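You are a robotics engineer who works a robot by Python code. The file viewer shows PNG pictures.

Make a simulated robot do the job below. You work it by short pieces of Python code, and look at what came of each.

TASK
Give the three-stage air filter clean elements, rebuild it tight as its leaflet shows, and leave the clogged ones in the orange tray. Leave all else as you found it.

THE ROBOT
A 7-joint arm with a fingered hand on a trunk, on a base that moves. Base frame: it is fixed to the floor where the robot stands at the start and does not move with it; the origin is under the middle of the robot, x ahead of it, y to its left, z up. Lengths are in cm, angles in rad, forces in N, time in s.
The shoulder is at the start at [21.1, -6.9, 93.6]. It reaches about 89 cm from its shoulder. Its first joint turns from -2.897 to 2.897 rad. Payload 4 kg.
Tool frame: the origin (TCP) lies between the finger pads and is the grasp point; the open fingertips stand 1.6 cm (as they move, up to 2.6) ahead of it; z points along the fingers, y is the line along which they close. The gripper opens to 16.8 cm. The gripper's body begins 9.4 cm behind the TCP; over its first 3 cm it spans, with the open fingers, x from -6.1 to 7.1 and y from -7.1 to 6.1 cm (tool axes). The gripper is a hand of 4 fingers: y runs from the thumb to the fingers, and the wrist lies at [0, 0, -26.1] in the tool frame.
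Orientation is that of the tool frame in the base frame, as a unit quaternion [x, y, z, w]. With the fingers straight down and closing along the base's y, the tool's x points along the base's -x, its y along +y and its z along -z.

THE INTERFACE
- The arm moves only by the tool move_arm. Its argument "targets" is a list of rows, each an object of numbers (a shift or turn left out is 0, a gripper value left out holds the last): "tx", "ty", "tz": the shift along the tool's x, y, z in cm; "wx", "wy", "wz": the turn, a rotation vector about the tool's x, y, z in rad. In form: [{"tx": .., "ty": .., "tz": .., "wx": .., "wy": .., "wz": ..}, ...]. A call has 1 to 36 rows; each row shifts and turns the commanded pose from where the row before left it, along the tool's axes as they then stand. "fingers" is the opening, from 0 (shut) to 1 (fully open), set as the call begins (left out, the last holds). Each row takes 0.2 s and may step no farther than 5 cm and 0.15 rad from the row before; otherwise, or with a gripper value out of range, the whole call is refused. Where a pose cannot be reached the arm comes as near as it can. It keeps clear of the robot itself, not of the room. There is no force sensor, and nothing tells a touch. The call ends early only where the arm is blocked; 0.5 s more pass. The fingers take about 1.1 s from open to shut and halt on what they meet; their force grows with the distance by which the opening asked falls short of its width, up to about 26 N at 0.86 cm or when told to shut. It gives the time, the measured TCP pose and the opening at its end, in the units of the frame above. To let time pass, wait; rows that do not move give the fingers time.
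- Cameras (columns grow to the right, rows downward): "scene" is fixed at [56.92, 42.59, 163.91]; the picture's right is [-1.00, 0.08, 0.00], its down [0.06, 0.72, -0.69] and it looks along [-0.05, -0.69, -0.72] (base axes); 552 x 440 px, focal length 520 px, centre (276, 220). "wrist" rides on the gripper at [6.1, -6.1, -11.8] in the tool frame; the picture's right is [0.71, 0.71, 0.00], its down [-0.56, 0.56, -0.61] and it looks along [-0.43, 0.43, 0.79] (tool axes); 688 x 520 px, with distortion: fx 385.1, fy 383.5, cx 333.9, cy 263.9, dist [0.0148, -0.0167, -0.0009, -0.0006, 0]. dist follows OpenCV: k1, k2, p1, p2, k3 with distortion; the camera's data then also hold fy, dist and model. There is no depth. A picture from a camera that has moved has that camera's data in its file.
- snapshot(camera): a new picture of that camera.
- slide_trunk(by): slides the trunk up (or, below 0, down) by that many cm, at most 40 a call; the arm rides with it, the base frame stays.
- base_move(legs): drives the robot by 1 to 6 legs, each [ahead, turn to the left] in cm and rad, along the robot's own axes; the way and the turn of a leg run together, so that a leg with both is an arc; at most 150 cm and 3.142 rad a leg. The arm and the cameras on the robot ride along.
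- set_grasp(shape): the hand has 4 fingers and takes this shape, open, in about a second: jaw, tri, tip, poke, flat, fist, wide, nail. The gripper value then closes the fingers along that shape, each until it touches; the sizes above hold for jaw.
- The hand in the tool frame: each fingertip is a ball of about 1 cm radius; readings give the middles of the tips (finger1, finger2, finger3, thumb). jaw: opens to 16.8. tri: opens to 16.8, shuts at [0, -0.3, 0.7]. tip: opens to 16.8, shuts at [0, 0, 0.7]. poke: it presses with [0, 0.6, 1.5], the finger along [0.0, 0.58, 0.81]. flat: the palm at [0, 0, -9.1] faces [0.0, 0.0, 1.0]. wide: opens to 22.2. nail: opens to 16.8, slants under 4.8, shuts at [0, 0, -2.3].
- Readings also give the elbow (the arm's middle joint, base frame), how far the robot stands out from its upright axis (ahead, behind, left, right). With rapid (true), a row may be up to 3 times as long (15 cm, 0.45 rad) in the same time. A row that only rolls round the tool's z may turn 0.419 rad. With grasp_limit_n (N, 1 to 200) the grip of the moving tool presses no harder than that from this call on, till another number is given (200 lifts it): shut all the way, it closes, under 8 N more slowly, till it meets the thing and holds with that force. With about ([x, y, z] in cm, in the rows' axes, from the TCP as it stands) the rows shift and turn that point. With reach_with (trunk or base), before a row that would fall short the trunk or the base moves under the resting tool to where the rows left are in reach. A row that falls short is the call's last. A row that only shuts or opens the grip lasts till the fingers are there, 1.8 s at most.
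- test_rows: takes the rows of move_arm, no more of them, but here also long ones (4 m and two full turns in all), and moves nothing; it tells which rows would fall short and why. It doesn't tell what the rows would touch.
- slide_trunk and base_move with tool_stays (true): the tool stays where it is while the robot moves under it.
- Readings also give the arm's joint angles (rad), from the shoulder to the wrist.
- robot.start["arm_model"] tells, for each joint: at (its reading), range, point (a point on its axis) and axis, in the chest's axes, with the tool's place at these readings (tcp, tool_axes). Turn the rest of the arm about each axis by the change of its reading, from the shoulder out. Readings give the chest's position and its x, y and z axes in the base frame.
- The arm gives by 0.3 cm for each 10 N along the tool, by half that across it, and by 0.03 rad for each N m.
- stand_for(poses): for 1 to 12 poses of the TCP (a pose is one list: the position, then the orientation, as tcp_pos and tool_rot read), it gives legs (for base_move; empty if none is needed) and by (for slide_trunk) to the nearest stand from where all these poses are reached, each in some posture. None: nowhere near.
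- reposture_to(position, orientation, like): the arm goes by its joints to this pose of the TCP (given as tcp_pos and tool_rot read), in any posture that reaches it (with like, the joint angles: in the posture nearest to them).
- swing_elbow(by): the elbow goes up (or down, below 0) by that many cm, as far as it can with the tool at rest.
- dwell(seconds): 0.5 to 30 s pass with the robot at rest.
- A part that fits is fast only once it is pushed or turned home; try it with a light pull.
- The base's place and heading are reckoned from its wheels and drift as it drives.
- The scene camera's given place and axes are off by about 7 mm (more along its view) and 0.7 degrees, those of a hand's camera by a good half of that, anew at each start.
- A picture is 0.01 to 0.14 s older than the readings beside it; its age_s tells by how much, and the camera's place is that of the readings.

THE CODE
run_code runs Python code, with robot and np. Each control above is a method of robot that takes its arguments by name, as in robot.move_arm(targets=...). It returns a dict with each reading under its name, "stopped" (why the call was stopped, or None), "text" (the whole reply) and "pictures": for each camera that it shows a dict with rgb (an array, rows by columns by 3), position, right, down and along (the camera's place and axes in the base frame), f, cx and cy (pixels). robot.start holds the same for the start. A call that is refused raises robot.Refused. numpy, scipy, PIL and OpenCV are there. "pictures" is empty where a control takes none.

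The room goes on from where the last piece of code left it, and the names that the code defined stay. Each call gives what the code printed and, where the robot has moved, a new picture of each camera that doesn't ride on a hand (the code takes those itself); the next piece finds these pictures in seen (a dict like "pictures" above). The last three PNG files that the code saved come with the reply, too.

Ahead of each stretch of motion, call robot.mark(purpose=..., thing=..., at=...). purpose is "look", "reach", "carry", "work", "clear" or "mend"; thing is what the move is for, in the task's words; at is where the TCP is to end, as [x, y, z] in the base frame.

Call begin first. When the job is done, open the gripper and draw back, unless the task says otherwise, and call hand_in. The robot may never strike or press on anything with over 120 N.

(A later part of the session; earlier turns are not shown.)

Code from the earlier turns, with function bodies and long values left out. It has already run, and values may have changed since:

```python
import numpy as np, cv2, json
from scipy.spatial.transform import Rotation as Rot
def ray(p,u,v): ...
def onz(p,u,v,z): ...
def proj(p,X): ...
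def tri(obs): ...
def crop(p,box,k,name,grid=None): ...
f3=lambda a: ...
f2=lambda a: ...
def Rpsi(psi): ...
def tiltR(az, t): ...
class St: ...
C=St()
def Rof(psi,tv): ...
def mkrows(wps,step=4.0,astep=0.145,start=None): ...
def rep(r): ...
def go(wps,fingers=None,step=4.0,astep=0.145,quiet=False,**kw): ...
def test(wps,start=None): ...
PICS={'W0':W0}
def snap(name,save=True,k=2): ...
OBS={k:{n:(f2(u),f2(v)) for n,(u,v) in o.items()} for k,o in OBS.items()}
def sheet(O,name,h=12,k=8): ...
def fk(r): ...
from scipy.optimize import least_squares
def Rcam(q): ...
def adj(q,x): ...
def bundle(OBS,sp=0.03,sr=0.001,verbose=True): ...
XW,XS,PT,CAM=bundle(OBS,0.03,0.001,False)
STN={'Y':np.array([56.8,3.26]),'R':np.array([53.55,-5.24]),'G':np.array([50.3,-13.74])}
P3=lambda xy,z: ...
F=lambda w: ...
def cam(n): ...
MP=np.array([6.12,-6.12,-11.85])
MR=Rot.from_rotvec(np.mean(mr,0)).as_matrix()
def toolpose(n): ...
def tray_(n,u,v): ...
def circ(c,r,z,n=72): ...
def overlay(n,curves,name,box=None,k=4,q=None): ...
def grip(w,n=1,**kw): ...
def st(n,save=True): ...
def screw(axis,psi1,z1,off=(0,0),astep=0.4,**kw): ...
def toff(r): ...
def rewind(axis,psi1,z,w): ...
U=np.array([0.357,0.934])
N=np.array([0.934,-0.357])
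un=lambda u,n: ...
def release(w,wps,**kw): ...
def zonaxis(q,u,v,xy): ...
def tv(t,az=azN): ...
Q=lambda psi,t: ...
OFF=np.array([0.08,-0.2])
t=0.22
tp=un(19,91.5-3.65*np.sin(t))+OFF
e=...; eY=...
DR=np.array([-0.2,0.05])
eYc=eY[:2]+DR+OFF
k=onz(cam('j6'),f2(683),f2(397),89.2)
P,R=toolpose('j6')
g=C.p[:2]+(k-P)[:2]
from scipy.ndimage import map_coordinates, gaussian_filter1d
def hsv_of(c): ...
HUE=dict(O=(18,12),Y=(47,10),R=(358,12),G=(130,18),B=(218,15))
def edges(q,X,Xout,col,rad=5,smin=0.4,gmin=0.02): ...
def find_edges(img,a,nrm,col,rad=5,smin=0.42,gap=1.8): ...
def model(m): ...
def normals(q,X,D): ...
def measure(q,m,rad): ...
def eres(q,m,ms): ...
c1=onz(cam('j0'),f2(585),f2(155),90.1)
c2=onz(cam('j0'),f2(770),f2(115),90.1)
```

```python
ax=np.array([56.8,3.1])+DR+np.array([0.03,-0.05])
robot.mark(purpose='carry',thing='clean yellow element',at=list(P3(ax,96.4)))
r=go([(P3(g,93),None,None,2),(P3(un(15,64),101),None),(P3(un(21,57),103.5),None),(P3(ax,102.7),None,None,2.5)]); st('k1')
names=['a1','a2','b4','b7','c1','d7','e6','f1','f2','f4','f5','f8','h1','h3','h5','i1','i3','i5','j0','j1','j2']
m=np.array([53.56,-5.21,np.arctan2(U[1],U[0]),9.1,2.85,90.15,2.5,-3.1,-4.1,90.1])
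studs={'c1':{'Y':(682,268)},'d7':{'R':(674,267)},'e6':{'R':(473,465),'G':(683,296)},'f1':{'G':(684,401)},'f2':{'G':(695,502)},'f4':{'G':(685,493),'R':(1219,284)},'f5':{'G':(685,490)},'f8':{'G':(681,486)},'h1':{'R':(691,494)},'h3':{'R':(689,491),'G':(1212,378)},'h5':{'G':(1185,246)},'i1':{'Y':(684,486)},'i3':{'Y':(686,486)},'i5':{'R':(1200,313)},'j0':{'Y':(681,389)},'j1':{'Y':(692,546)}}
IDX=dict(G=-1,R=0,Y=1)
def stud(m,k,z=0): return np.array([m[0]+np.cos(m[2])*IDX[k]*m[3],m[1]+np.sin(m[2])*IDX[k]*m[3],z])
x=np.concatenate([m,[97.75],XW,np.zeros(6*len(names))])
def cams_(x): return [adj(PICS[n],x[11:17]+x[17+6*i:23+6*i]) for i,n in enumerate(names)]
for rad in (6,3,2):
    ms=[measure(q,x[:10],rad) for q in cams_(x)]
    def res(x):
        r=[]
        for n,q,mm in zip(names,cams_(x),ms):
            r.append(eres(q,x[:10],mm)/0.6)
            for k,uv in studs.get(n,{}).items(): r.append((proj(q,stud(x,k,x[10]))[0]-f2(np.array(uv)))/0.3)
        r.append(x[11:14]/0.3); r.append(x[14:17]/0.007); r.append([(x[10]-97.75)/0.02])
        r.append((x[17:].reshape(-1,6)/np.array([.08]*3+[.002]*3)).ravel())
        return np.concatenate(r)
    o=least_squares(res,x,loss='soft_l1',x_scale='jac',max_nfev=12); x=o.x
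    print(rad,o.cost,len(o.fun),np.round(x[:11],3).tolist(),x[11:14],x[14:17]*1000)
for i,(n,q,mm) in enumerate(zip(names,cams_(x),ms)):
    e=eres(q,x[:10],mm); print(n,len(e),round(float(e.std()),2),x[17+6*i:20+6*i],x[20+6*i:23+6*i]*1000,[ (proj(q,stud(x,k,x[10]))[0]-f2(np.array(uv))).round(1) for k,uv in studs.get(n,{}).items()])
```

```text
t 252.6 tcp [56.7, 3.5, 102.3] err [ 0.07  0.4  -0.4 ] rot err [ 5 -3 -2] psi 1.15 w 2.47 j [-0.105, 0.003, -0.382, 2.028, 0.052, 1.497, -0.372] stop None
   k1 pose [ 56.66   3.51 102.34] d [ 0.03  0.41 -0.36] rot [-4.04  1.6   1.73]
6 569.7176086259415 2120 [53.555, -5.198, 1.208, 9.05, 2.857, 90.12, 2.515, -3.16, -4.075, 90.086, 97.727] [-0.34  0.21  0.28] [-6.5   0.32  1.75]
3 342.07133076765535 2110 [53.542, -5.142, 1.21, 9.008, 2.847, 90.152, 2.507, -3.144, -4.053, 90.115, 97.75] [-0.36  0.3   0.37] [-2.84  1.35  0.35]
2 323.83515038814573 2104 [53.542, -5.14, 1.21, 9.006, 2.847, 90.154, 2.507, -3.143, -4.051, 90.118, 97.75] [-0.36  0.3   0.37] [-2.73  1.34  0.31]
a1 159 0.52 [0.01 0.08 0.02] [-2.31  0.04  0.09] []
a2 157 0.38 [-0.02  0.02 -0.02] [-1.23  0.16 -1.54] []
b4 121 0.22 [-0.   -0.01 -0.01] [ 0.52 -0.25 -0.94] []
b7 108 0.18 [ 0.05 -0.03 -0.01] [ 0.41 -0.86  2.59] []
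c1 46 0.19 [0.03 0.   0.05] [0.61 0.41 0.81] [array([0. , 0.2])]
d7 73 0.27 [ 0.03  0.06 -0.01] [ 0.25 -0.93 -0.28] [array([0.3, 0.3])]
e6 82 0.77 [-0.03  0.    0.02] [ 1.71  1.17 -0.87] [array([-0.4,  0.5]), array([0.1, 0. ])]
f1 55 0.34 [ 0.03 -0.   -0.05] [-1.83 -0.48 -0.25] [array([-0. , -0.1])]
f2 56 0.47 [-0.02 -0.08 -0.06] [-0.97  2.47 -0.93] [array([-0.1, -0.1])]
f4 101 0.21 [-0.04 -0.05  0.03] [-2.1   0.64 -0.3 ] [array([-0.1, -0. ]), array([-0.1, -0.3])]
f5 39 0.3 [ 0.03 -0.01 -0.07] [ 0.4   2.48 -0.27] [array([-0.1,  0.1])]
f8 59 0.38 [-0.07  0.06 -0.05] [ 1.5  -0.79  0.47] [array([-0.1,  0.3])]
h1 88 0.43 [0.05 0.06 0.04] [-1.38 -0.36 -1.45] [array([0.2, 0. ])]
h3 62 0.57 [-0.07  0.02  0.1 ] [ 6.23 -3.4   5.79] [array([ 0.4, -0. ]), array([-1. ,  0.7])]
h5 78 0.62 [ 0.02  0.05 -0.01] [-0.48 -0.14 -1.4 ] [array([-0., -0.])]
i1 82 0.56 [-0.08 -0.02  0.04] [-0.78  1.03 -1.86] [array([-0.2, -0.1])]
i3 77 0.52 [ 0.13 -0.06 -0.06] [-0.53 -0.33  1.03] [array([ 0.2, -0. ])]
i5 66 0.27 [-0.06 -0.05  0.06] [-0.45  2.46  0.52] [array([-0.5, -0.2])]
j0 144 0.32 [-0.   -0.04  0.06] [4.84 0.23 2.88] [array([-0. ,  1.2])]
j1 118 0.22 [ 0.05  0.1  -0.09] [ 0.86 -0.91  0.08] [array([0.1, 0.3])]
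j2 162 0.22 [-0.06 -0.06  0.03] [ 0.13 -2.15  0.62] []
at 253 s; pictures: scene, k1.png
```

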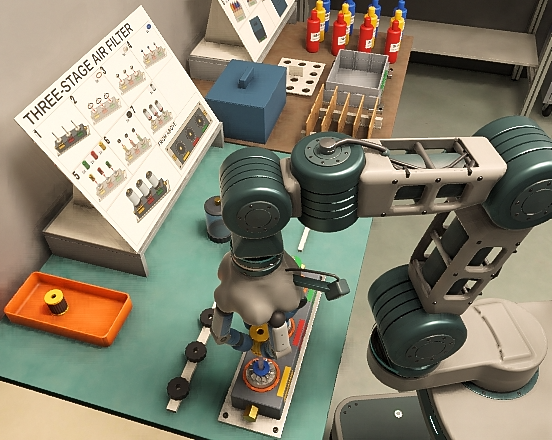

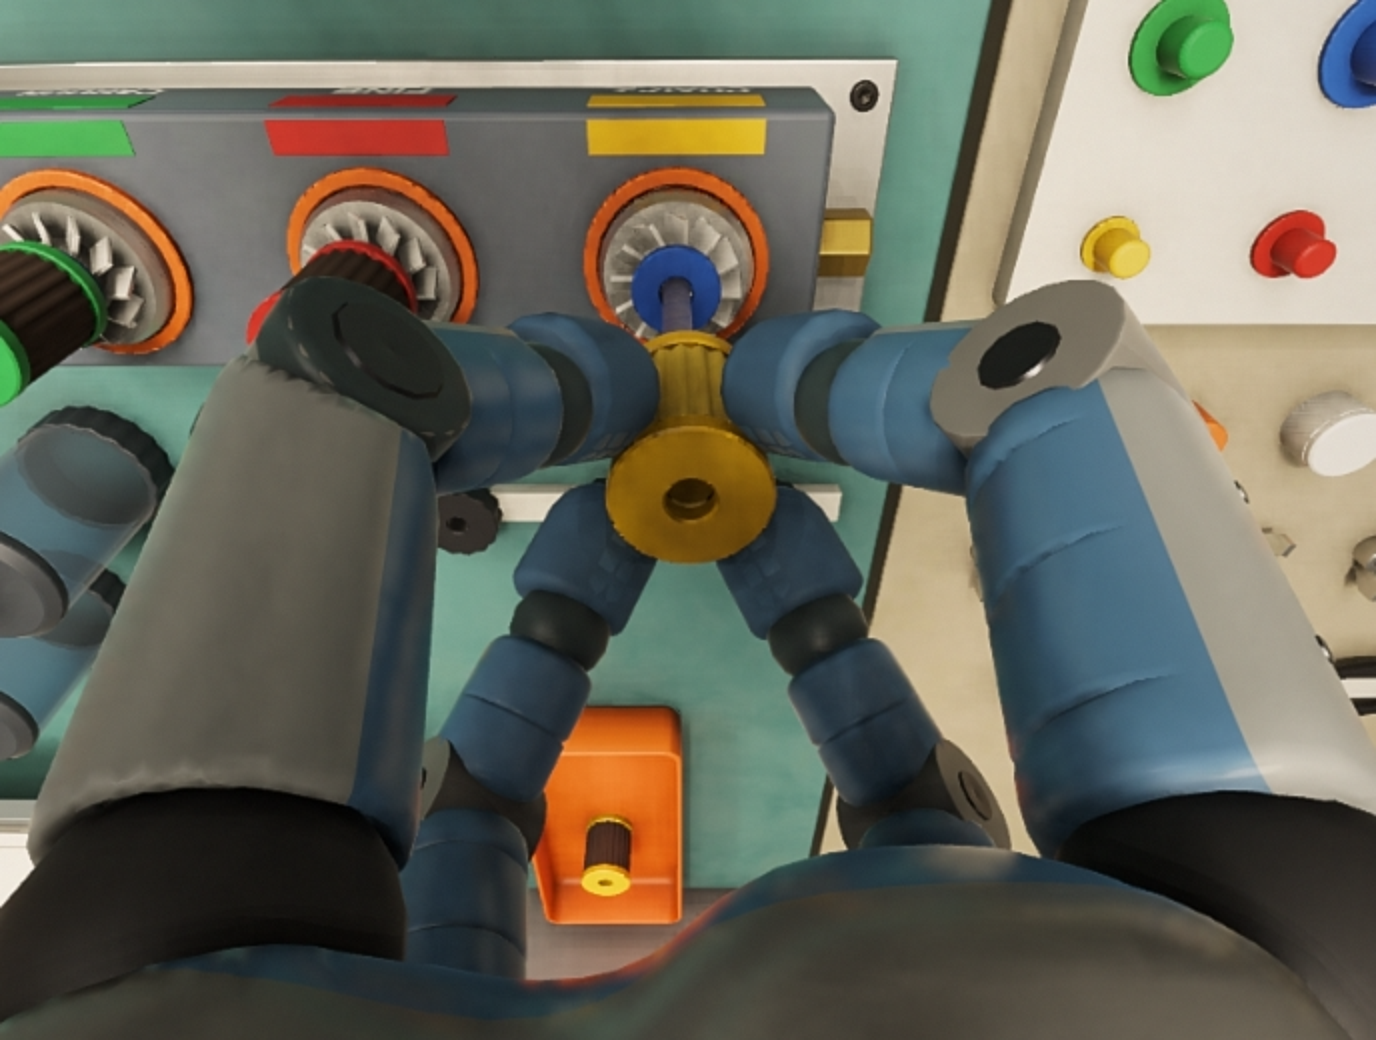

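```python
FM=x[:10].copy(); XW=x[11:17].copy(); ZS=97.75
SHIFT=np.zeros(3)   # reckoned frame -> filter model frame
def locate(n,verbose=True):
    q0=cam(n); q0=dict(q0); q0['position']=q0['position']+SHIFT; y=np.zeros(6)
    for rad in (9,4,2):
        mm=measure(adj(q0,y),FM,rad)
        o=least_squares(lambda y:np.concatenate([eres(adj(q0,y),FM,mm)/0.6,y/np.array([.15]*3+[.003]*3)]),y,loss='soft_l1',x_scale='jac'); y=o.x
    q=adj(q0,y); e=eres(q,FM,mm)
    if verbose: print('  loc',n,len(e),round(float(e.std()),2),'shift',q['position']-cam(n)['position'],y[3:]*1000)
    return q
def fitcirc(q,col,c,r,z,sel,free='xy',rad=(6,3,2),smin=0.42):
    p_=dict(x=c[0],y=c[1],r=r,z=z); a=np.linspace(0,2*np.pi,120,endpoint=False); D=np.stack([np.cos(a),np.sin(a),0*a],1)
    v=q['position'][:2]-np.array(c[:2]); ang=np.degrees((a-np.arctan2(v[1],v[0])+np.pi)%(2*np.pi)-np.pi); D=D[sel(ang)]
    mk=lambda p:np.array([p['x'],p['y'],p['z']])+D*p['r']
    for rd in rad:
        A,nr=normals(q,mk(p_),D); e=find_edges(q['rgb'],A,nr,col,rd,smin); ok=~np.isnan(e); pt=A[ok]+e[ok,None]*nr[ok]
        if ok.sum()<5: print('few edges'); return None
        o=least_squares(lambda w:((proj(q,mk({**p_,**dict(zip(free,w))})[ok])-pt)*nr[ok]).sum(1),[p_[k] for k in free],loss='soft_l1',f_scale=0.4)
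        p_.update(zip(free,o.x))
    p_['n']=int(ok.sum()); p_['rms']=float(o.fun.std()); return {k:round(float(v),3) for k,v in p_.items()}
for n in ('j0','j1','j2'):
    q=locate(n); sY=stud(FM,'Y'); print(n,sY)
    if n!='j2':
        print(' bottom',fitcirc(q,'Y',sY,1.55,92.25,lambda a:abs(a)<70,'xy'))
        print(' top',fitcirc(q,'Y',sY,1.55,96.3,lambda a:abs(a)>100,'xy'),fitcirc(q,'Y',sY,1.55,96.3,lambda a:abs(a)>60,'xyr'))
q=locate('k1')
crop(PICS['k1'],(290,110,400,290),8,'k1c.png',10); crop(PICS['j1'],(290,110,400,290),8,'j1c.png',10)
```

```text
loc j0 144 0.31 shift [-0.05  0.06 -0.12] [ 1.38 -1.32  1.97]
j0 [56.72  3.29  0.  ]
 bottom {'x': 56.806, 'y': 3.259, 'r': 1.55, 'z': 92.25, 'n': 45.0, 'rms': 0.194}
 top {'x': 56.813, 'y': 3.269, 'r': 1.55, 'z': 96.3, 'n': 54.0, 'rms': 0.166} {'x': 56.79, 'y': 3.282, 'r': 1.569, 'z': 96.3, 'n': 80.0, 'rms': 0.416}
  loc j1 118 0.21 shift [0.03 0.05 0.11] [ 0.1  -1.42 -0.2 ]
j1 [56.72  3.29  0.  ]
 bottom {'x': 56.931, 'y': 3.253, 'r': 1.55, 'z': 92.25, 'n': 25.0, 'rms': 0.418}
 top {'x': 56.929, 'y': 3.251, 'r': 1.55, 'z': 96.3, 'n': 37.0, 'rms': 0.198} {'x': 56.896, 'y': 3.267, 'r': 1.576, 'z': 96.3, 'n': 61.0, 'rms': 0.309}
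  loc j2 162 0.22 shift [-0.05 -0.04 -0.07] [-0.26 -2.4   0.47]
j2 [56.72  3.29  0.  ]
  loc k1 162 0.25 shift [0.01 0.01 0.02] [ 0.07 -2.22 -0.43]
at 253 s; pictures: k1c.png, j1c.png
```

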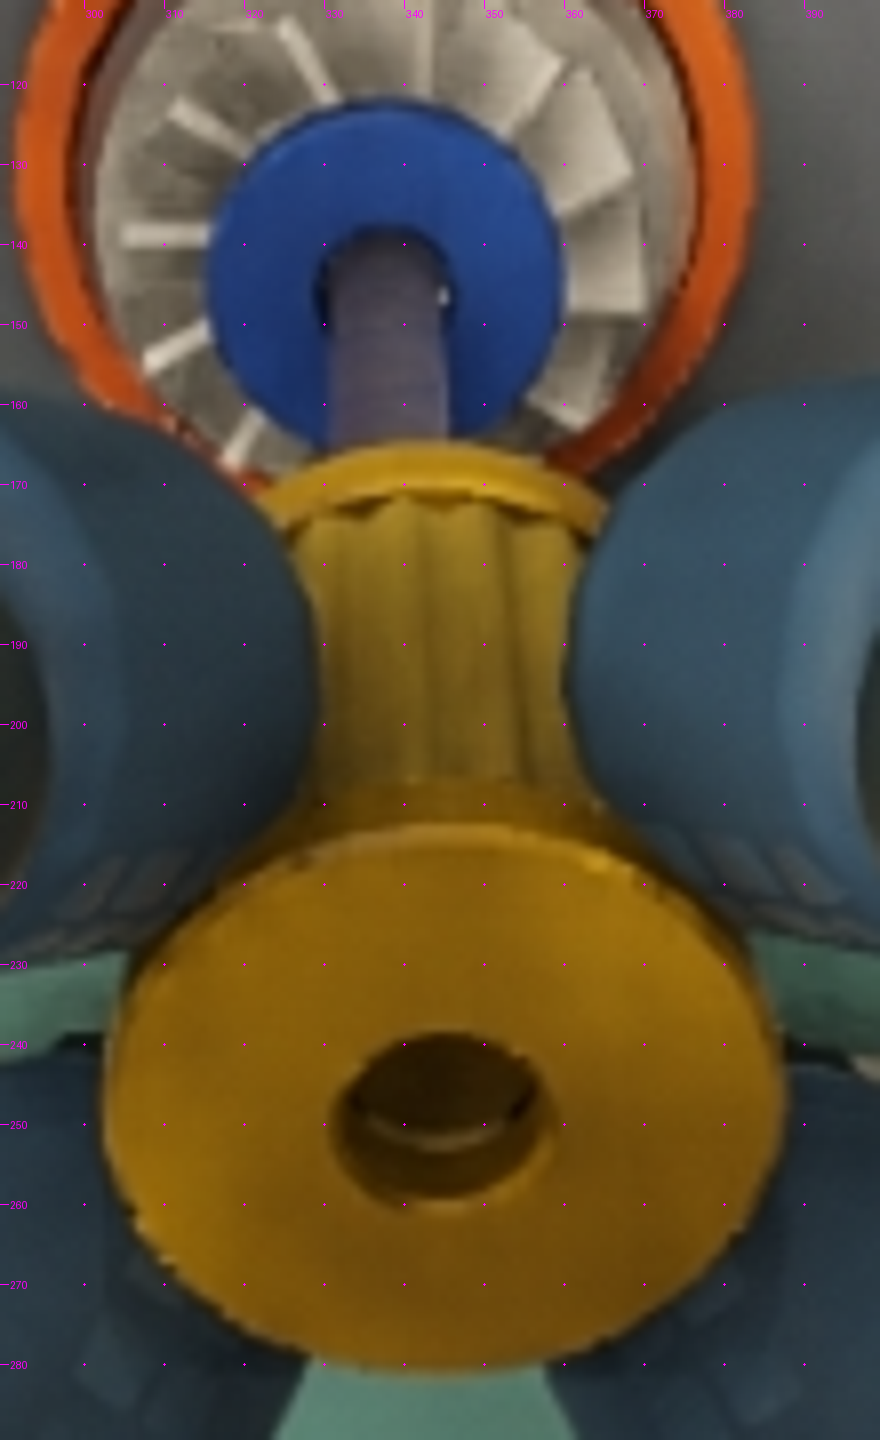

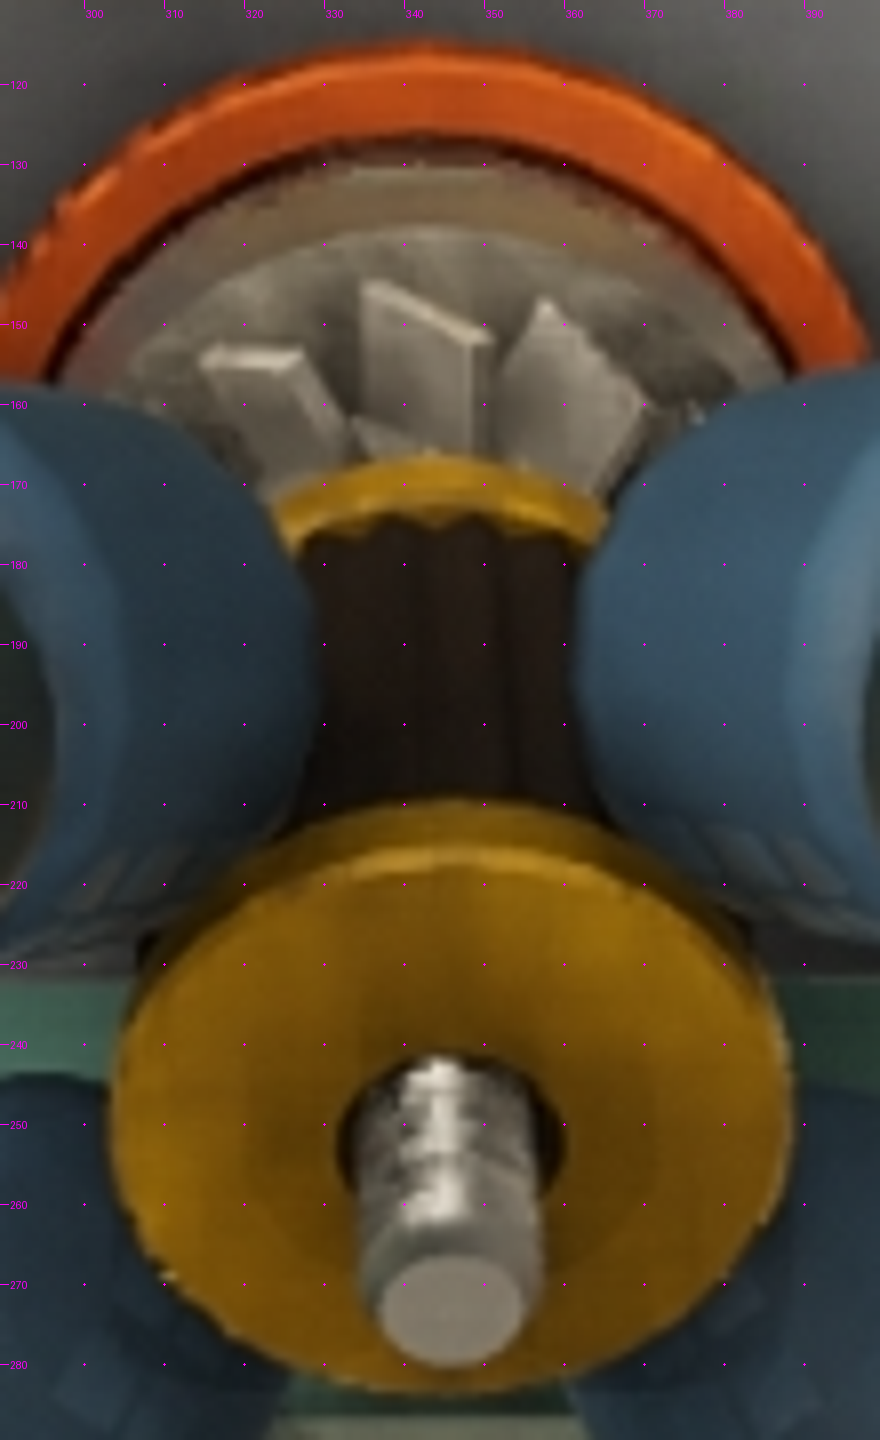

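```python
for n in ('j0','j1'):
    q=locate(n,False); print(n,fitcirc(q,'Y',stud(FM,'Y'),1.55,96.5,lambda a:abs(a)>85,'xyz'),fitcirc(q,'Y',stud(FM,'Y'),1.55,96.5,lambda a:abs(a)>85,'xyr'),q['position'])
def tcp_of(q):   # tool pose from a located camera
    Rc=Rcam(q)@Rot.from_rotvec(XW[3:]).as_matrix().T; p0=q['position']-Rc@XW[:3]; R=Rc@MR.T; return p0-R@MP,R
for n in ('j1','j2','k1'):
    q=locate(n,False); P,R=tcp_of(q); print(n,'tcp',P,P-PICS[n]['cp'])
    t=fitcirc(q,'Y',P,1.55,P[2]+0.4,lambda a:abs(a)>85,'xyz'); print(' top',t)
    t=fitcirc(q,'Y',P,1.55,t['z'],lambda a:abs(a)>85,'xy')
    b=fitcirc(q,'Y',P,1.55,t['z']-4.0,lambda a:abs(a)<50,'xy'); print(' bot',b,'to stud',stud(FM,'Y')[:2]-[b['x'],b['y']])
```

```text
j0 {'x': 56.742, 'y': 3.296, 'r': 1.55, 'z': 96.422, 'n': 64.0, 'rms': 0.224} {'x': 56.705, 'y': 3.308, 'r': 1.543, 'z': 96.5, 'n': 64.0, 'rms': 0.224} [ 48.98   5.99 112.9 ]
j1 {'x': 56.829, 'y': 3.286, 'r': 1.55, 'z': 96.416, 'n': 44.0, 'rms': 0.201} {'x': 56.77, 'y': 3.306, 'r': 1.538, 'z': 96.5, 'n': 44.0, 'rms': 0.201} [ 48.91   5.85 107.65]
j1 tcp [56.72  3.23 95.94] [-0.08  0.13 -0.26]
 top {'x': 56.821, 'y': 3.288, 'r': 1.55, 'z': 96.426, 'n': 44.0, 'rms': 0.208}
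 bot {'x': 56.856, 'y': 3.272, 'r': 1.55, 'z': 92.426, 'n': 25.0, 'rms': 0.527} to stud [-0.14  0.02]
j2 tcp [ 56.76   3.3  103.14] [-0.04  0.2  -0.36]
 top {'x': 56.926, 'y': 3.331, 'r': 1.55, 'z': 103.631, 'n': 61.0, 'rms': 0.145}
 bot {'x': 57.008, 'y': 3.318, 'r': 1.55, 'z': 99.631, 'n': 23.0, 'rms': 0.232} to stud [-0.29 -0.03]
k1 tcp [ 56.66   3.49 102.35] [ 0.03  0.39 -0.35]
 top {'x': 56.646, 'y': 3.547, 'r': 1.55, 'z': 102.806, 'n': 49.0, 'rms': 0.197}
 bot {'x': 56.709, 'y': 3.49, 'r': 1.55, 'z': 98.806, 'n': 26.0, 'rms': 0.43} to stud [ 0.01 -0.2 ]
at 253 s; pictures: none, as the robot has not moved
```

```python
def held(n,col='Y',k='Y',smin=0.42):
    q=locate(n); P,R=tcp_of(q)
    t=fitcirc(q,col,P,1.545,P[2]+0.45,lambda a:abs(a)>85,'xyz',smin=smin)
    b=fitcirc(q,col,P,1.545,t['z']-4.0,lambda a:abs(a)<50,'xy',smin=smin); s_=stud(FM,k)[:2]
    print('  tcp',P,'top',t,'bot',b,'top->stud',s_-[t['x'],t['y']],'bot->stud',s_-[b['x'],b['y']],'top-tcp',round(t['z']-P[2],2))
    return P,t,b
ax=C.p[:2]+np.array([0.05,-0.22])
r=go([(P3(ax,102.1),None),(P3(ax,100.8),None,None,0.35)]); st('k2'); P,t,b=held('k2')
```

```text
t 254.0 tcp [56.66, 3.39, 100.3] err [-0.02  0.51 -0.5 ] rot err [ 4  0 -2] psi 1.15 w 2.47 j [-0.096, 0.014, -0.38, 2.089, 0.023, 1.435, -0.361] stop None
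   k2 pose [ 56.7    3.23 100.59] d [ 0.02  0.35 -0.21] rot [-3.68  2.62  2.07]
  loc k2 152 0.23 shift [ 0.04  0.02 -0.04] [ 0.11 -1.9  -0.08]
  tcp [ 56.73   3.22 100.55] top {'x': 56.663, 'y': 3.29, 'r': 1.545, 'z': 101.077, 'n': 43.0, 'rms': 0.149} bot {'x': 56.745, 'y': 3.237, 'r': 1.545, 'z': 97.077, 'n': 26.0, 'rms': 0.276} top->stud [ 0.06 -0.  ] bot->stud [-0.03  0.05] top-tcp 0.53
at 254 s; pictures: scene, k2.png
```

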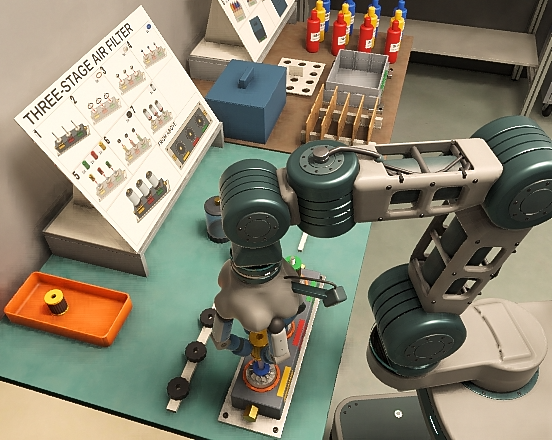

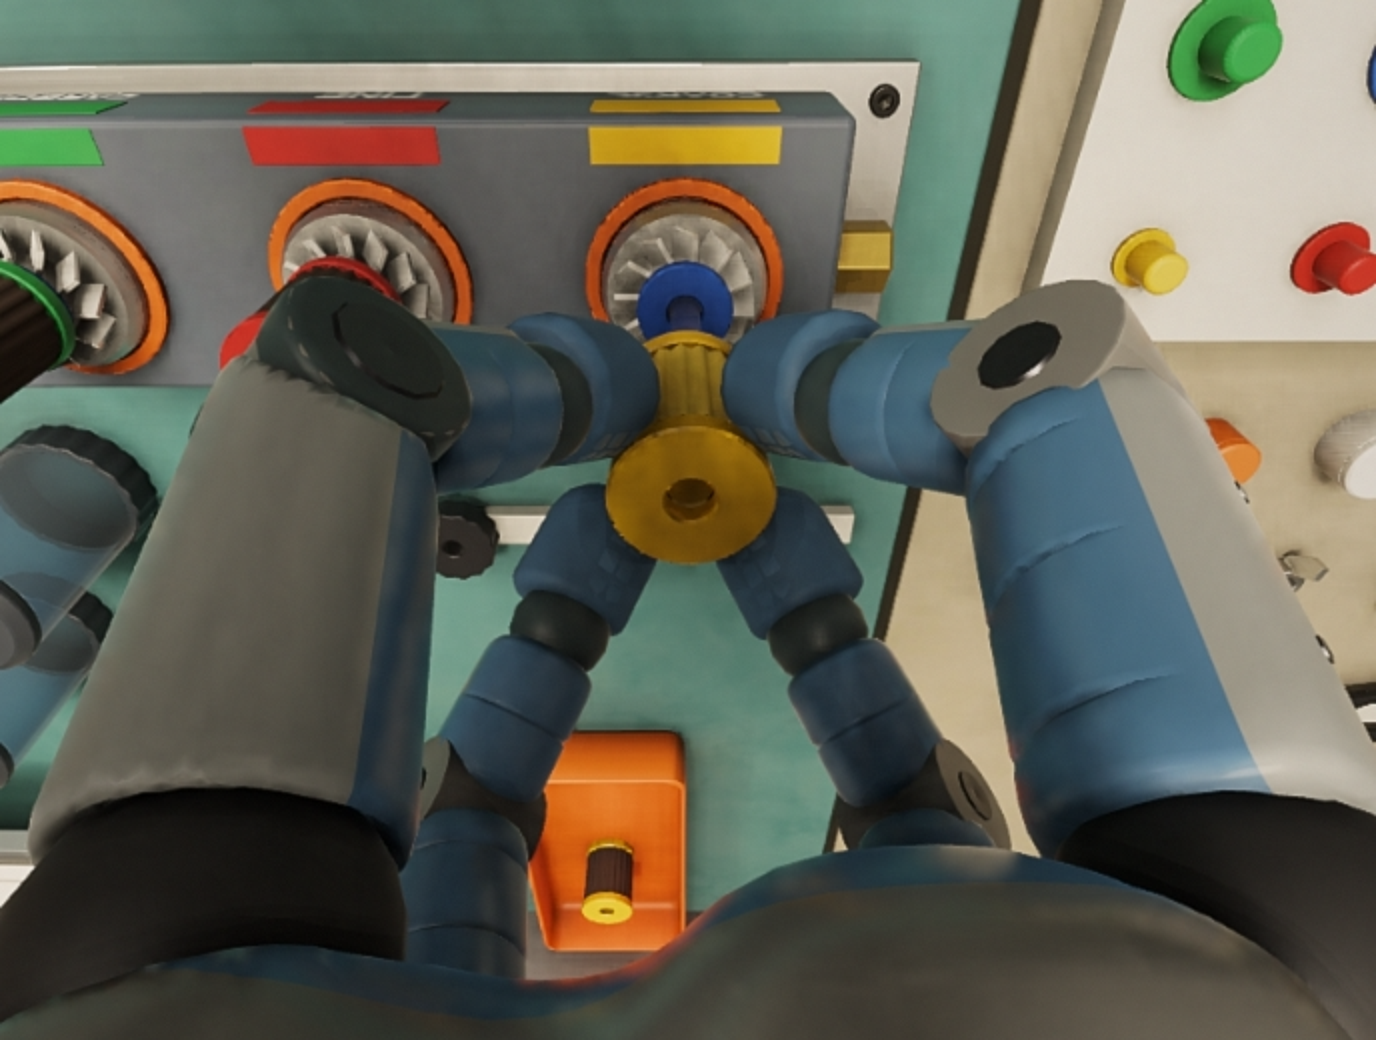

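```python
ax=ax+np.array([0.04,0.0])
r=go([(P3(ax,98.2),None,None,0.9),(P3(ax,96.1),None,None,0.45)]); st('k3'); P,t,b=held('k3')
```

```text
t 256.1 tcp [56.7, 3.21, 95.78] err [-0.02  0.33 -0.32] rot err [ 3 -2 -2] psi 1.15 w 2.48 j [-0.094, 0.016, -0.361, 2.234, 0.009, 1.269, -0.351] stop None
   k3 pose [56.76  3.26 96.03] d [ 0.04  0.38 -0.07] rot [-1.8   1.55  2.11]
  loc k3 119 0.21 shift [ 0.02 -0.04 -0.05] [ 0.3  -1.78 -0.8 ]
  tcp [56.77  3.2  95.98] top {'x': 56.834, 'y': 3.228, 'r': 1.545, 'z': 96.392, 'n': 45.0, 'rms': 0.216} bot {'x': 56.836, 'y': 3.202, 'r': 1.545, 'z': 92.392, 'n': 26.0, 'rms': 0.272} top->stud [-0.12  0.06] bot->stud [-0.12  0.09] top-tcp 0.41
at 256 s; pictures: scene, k3.png
```

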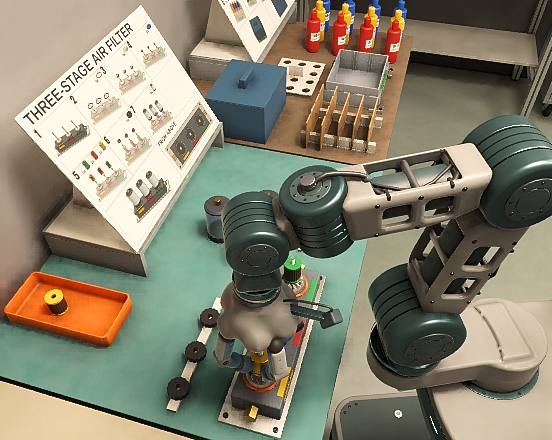

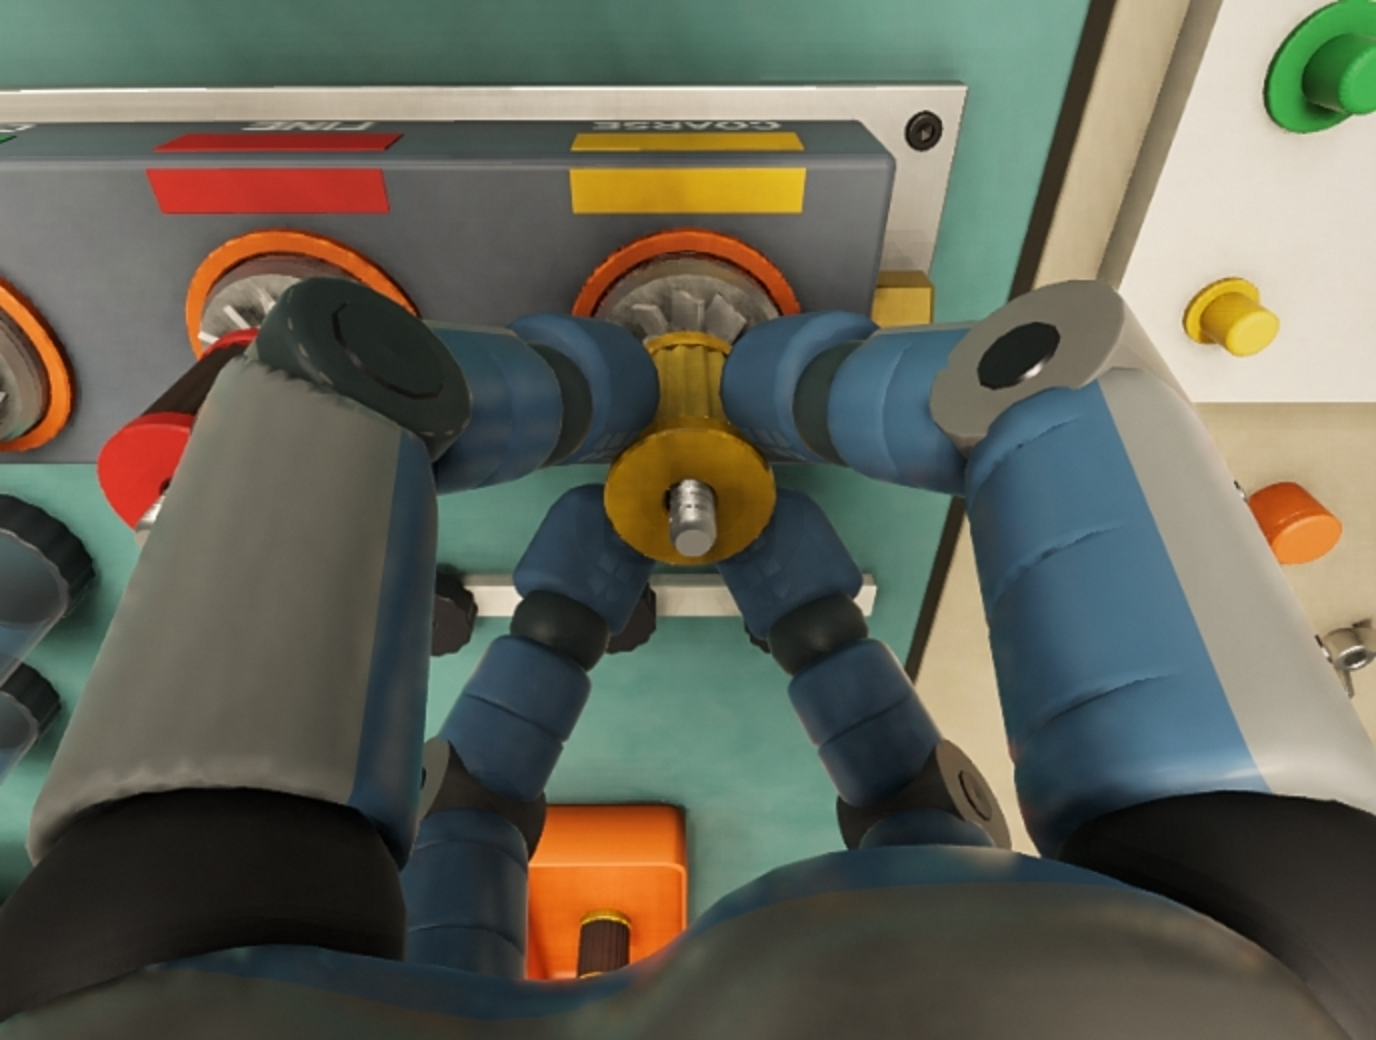

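```python
CO=np.array([-0.04,-0.35])
A={k:stud(FM,k)[:2]+CO for k in 'YRG'}
robot.mark(purpose='clear',thing='clean yellow element',at=list(P3(ax,101)))
release(4.5,[(P3(ax,100.8),None,None,2.4)],n=1); st('k4',False)
robot.mark(purpose='reach',thing='clogged red element',at=list(P3(A['R'],96.25)))
r=go([(P3((ax+A['R'])/2,101.6),None),(P3(A['R'],100.8),None),(P3(A['R'],96.25),None,None,1.6)])
r=grip(0,grasp_limit_n=12); st('l1',False); print(tcp_of(locate('l1'))[0],stud(FM,'R'))
robot.mark(purpose='carry',thing='clogged red element',at=list(P3(un(19,87.1),89.4)))
r=go([(P3(A['R'],97.2),None,None,0.5),(P3(A['R'],103.5),None,None,1.6)]); st('l2')
```

```text
t 258.0 tcp [56.71, 3.17, 100.36] err [-0.01  0.29 -0.44] rot err [ 3 -2 -2] psi 1.15 w 4.48 j [-0.094, 0.01, -0.38, 2.091, 0.021, 1.433, -0.358] stop None
   k4 pose [ 56.83   3.15 100.57] d [ 0.11  0.27 -0.23] rot [-4.11  1.03  3.24]
t 259.9 tcp [53.43, -5.24, 95.94] err [-0.07  0.25 -0.31] rot err [ 4  0 -2] psi 1.15 w 4.48 j [0.127, 0.026, -0.49, 2.33, 0.012, 1.304, -0.586] stop None
t 261.2 tcp [53.49, -5.28, 95.76] err [-0.01  0.21 -0.49] rot err [ 4  0 -2] psi 1.15 w 2.61 j [0.129, 0.026, -0.489, 2.328, 0.012, 1.304, -0.588] stop None
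  tips [[2.2, 0.01, 0.7], [-0.02, 2.31, 0.58], [-2.15, -0.02, 0.57], [0.1, -2.02, 0.64]]
   l1 pose [53.38 -5.24 95.92] d [-0.13  0.25 -0.33] rot [-3.8   2.18  2.1 ]
  loc l1 153 0.19 shift [ 0.09 -0.    0.04] [ 0.43 -1.75 -0.18]
[53.45 -5.27 95.96] [53.54 -5.14  0.  ]
t 263.1 tcp [53.51, -5.19, 103.29] err [ 0.01  0.3  -0.21] rot err [ 3 -2 -2] psi 1.15 w 2.6 j [0.101, 0.016, -0.49, 2.075, 0.148, 1.557, -0.688] stop None
   l2 pose [ 53.48  -5.1  103.47] d [-0.03  0.39 -0.03] rot [-1.87  1.43  2.45]
at 263 s; pictures: scene, l2.png
```

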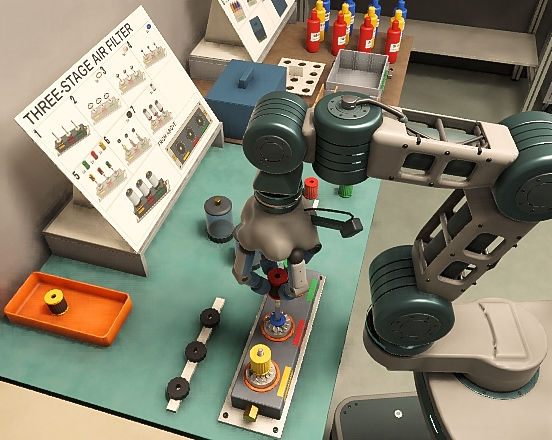

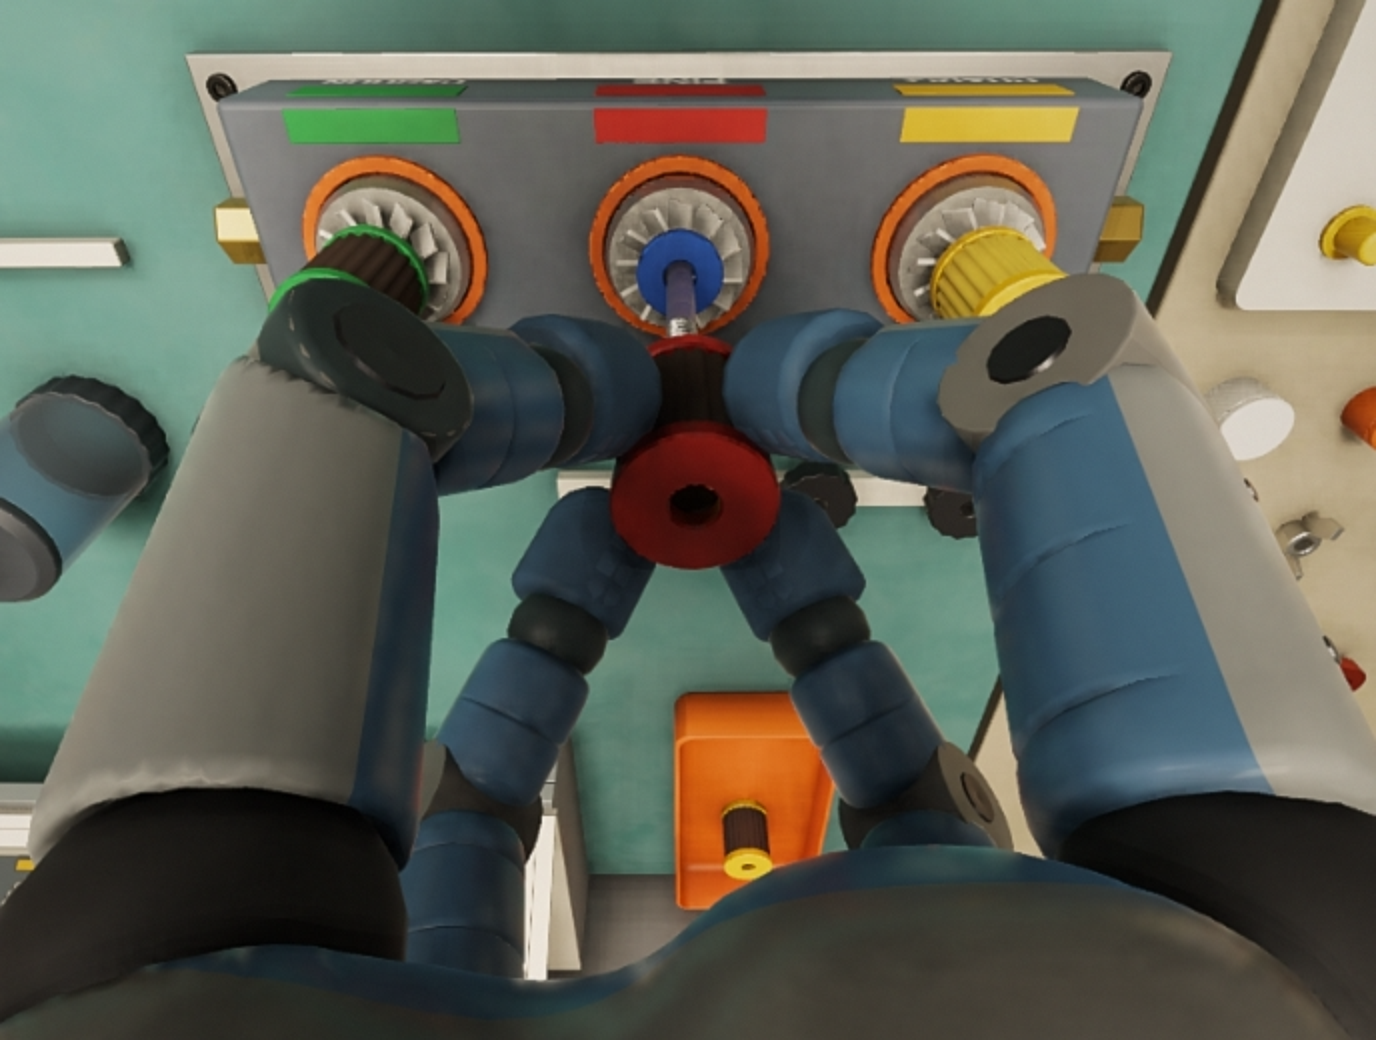

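```python
X,e=tri([(cam('j5'),f2(689),f2(434)),(cam('l2'),f2(748),f2(867)),(cam('k1'),f2(606),f2(883))]); print(X,X[:2]@U,X[:2]@N,e)
nY=X[:2]@N; t=0.1; nR=nY-4.1; OFF=np.array([0.08,-0.28])
tp=un(19,nR-3.55*np.sin(t))+OFF
w=[(P3(un(17,66)+OFF,102),1.15,tv(0.02)),(P3(un(19,80)+OFF,96.5),1.15,tv(0.1)),(P3(tp-0.5*N,93.6),1.15,tv(t+0.03)),(P3(tp,90.4),None,tv(t),1.5),(P3(tp,89.35),None,None,0.5)]
T_=test(w); print(T_); assert T_.startswith('every')
r=go(w); st('l3')
```

```text
[ 92.74 -14.83  89.27] 19.261662729165753 91.91339672405316 [0.08, 0.03, 0.08]
every row is in reach
fingertips at the last pose, as now bent (base frame): [[87.6, -11.5, 88.2], [90.6, -12.6, 88.5], [89.3, -15.4, 88.5], [86.6, -14.4, 88.2]]
t 266.7 tcp [88.3, -13.46, 88.96] err [-0.25  0.3  -0.39] rot err [-1 -2 -3] psi 1.15 w 2.6 j [0.161, 0.009, 0.997, 0.616, 0.148, 1.424, -0.737] stop None
   l3 pose [ 88.6  -13.45  89.13] d [ 0.05  0.31 -0.22] rot [-3.89 -2.67  3.7 ]
at 267 s; pictures: scene, l3.png
```

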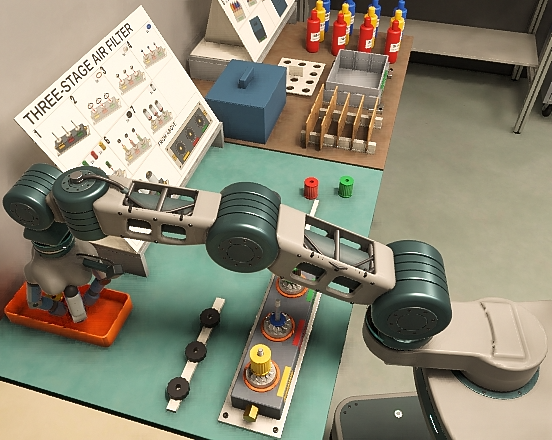

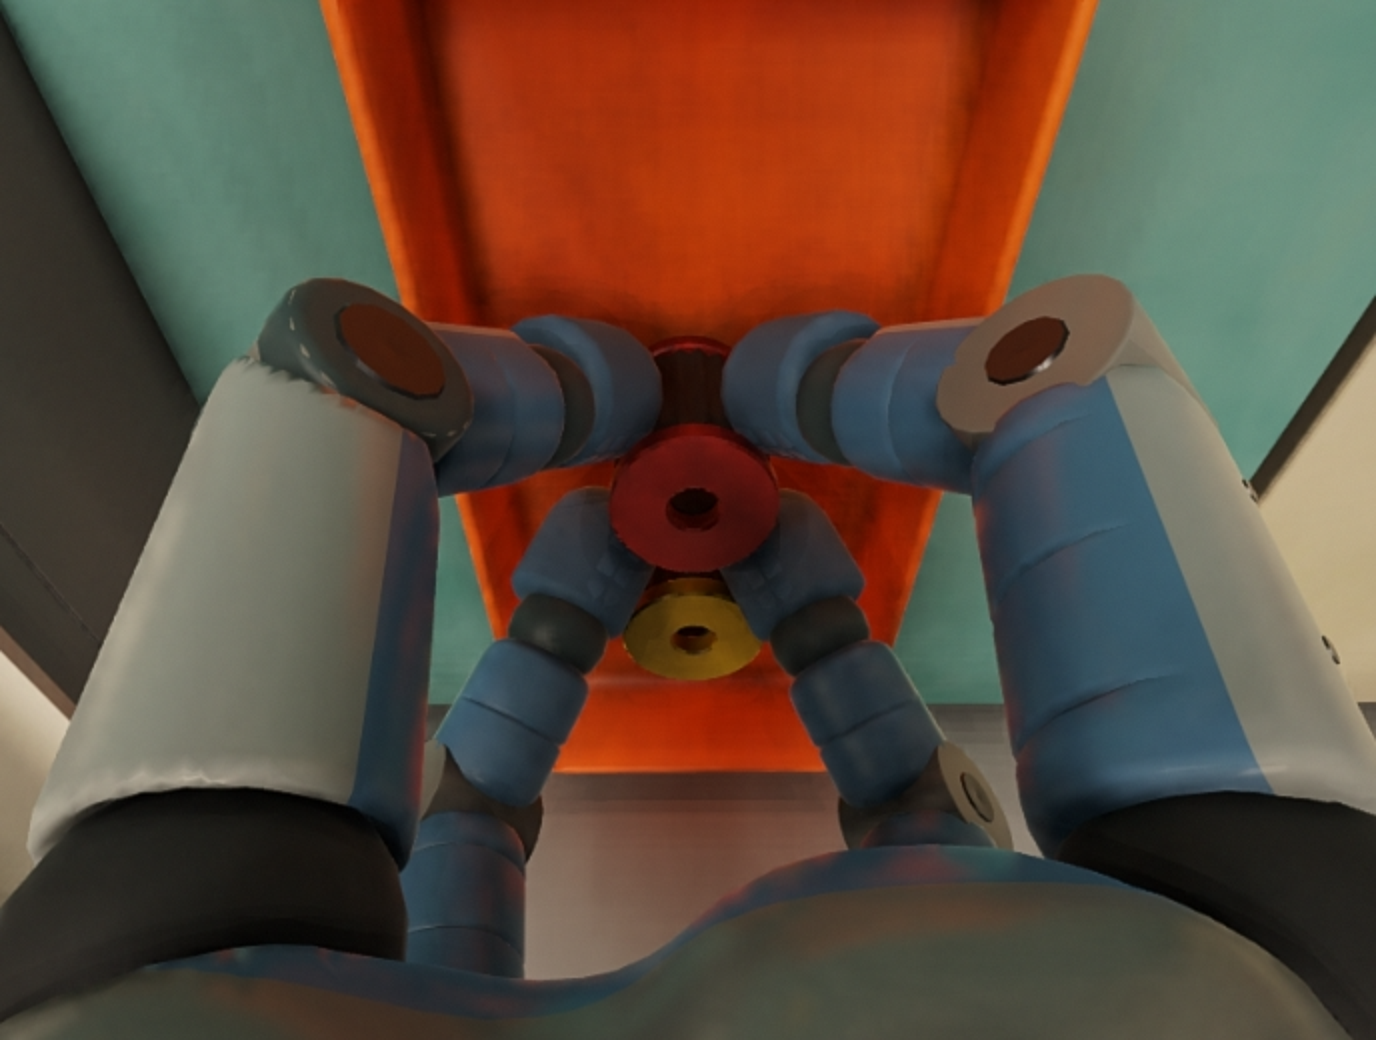

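```python
robot.mark(purpose='clear',thing='clogged red element',at=list(P3(tp-0.5*N,93.6)))
release(4.3,[(P3(tp-0.1*N,91.8),None,tv(t+0.01),1.3),(P3(tp-0.6*N,93.8),None,tv(t+0.03))],n=2); st('l4')
A['G']=stud(FM,'G')[:2]+np.array([0.0,-0.3]); A['R']=stud(FM,'R')[:2]+np.array([0.0,-0.3])
robot.mark(purpose='reach',thing='clogged green element',at=list(P3(A['G'],96.25)))
r=go([(P3(un(17,74)+OFF,98.5),1.15,tv(0.06)),(P3(un(8,57)+OFF,102),1.15,tv(0)),(P3(A['G'],101.2),None,None,3),(P3(A['G'],96.25),None,None,1.6)],fingers=F(4.7))
r=grip(0,grasp_limit_n=12); st('m1',False); print(tcp_of(locate('m1'))[0],stud(FM,'G'))
robot.mark(purpose='carry',thing='clogged green element',at=list(P3(un(19,83.7),89.3)))
r=go([(P3(A['G'],97.2),None,None,0.5),(P3(A['G'],103.5),None,None,1.6)]); st('m2')
```

```text
t 268.9 tcp [87.7, -13.06, 93.37] err [-0.29  0.48 -0.43] rot err [-3  8 -1] psi 1.15 w 4.41 j [0.099, 0.07, 0.939, 0.567, 0.272, 1.506, -0.862] stop None
   l4 pose [ 87.81 -13.08  93.34] d [-0.18  0.46 -0.46] rot [6.7  0.68 2.92]
t 272.3 tcp [50.51, -13.38, 95.78] err [ 0.14  0.49 -0.47] rot err [0 0 3] psi 1.15 w 4.75 j [0.48, -0.161, -0.517, 2.351, -0.003, 1.307, -0.733] stop None
t 273.9 tcp [50.54, -13.36, 95.79] err [ 0.17  0.51 -0.46] rot err [0 0 3] psi 1.15 w 2.74 j [0.48, -0.161, -0.517, 2.351, -0.003, 1.307, -0.731] stop None
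  tips [[2.26, -0.02, 0.61], [-0.01, 2.02, 0.58], [-2.18, -0.01, 0.54], [0.03, -2.26, 0.62]]
   m1 pose [ 50.52 -13.53  96.06] d [ 0.15  0.34 -0.19] rot [ 0.7  -1.21 -4.03]
  loc m1 122 0.19 shift [-0.08  0.04 -0.05] [ 0.69 -0.28 -2.13]
[ 50.42 -13.49  96.  ] [ 50.37 -13.57   0.  ]
t 275.7 tcp [50.35, -13.42, 103.2] err [-0.02  0.45 -0.3 ] rot err [0 0 3] psi 1.15 w 2.74 j [0.478, -0.154, -0.522, 2.1, -0.019, 1.562, -0.723] stop None
   m2 pose [ 50.29 -13.46 103.26] d [-0.07  0.4  -0.24] rot [-1.75 -0.7  -3.4 ]
at 276 s; pictures: scene, l4.png, m2.png
```

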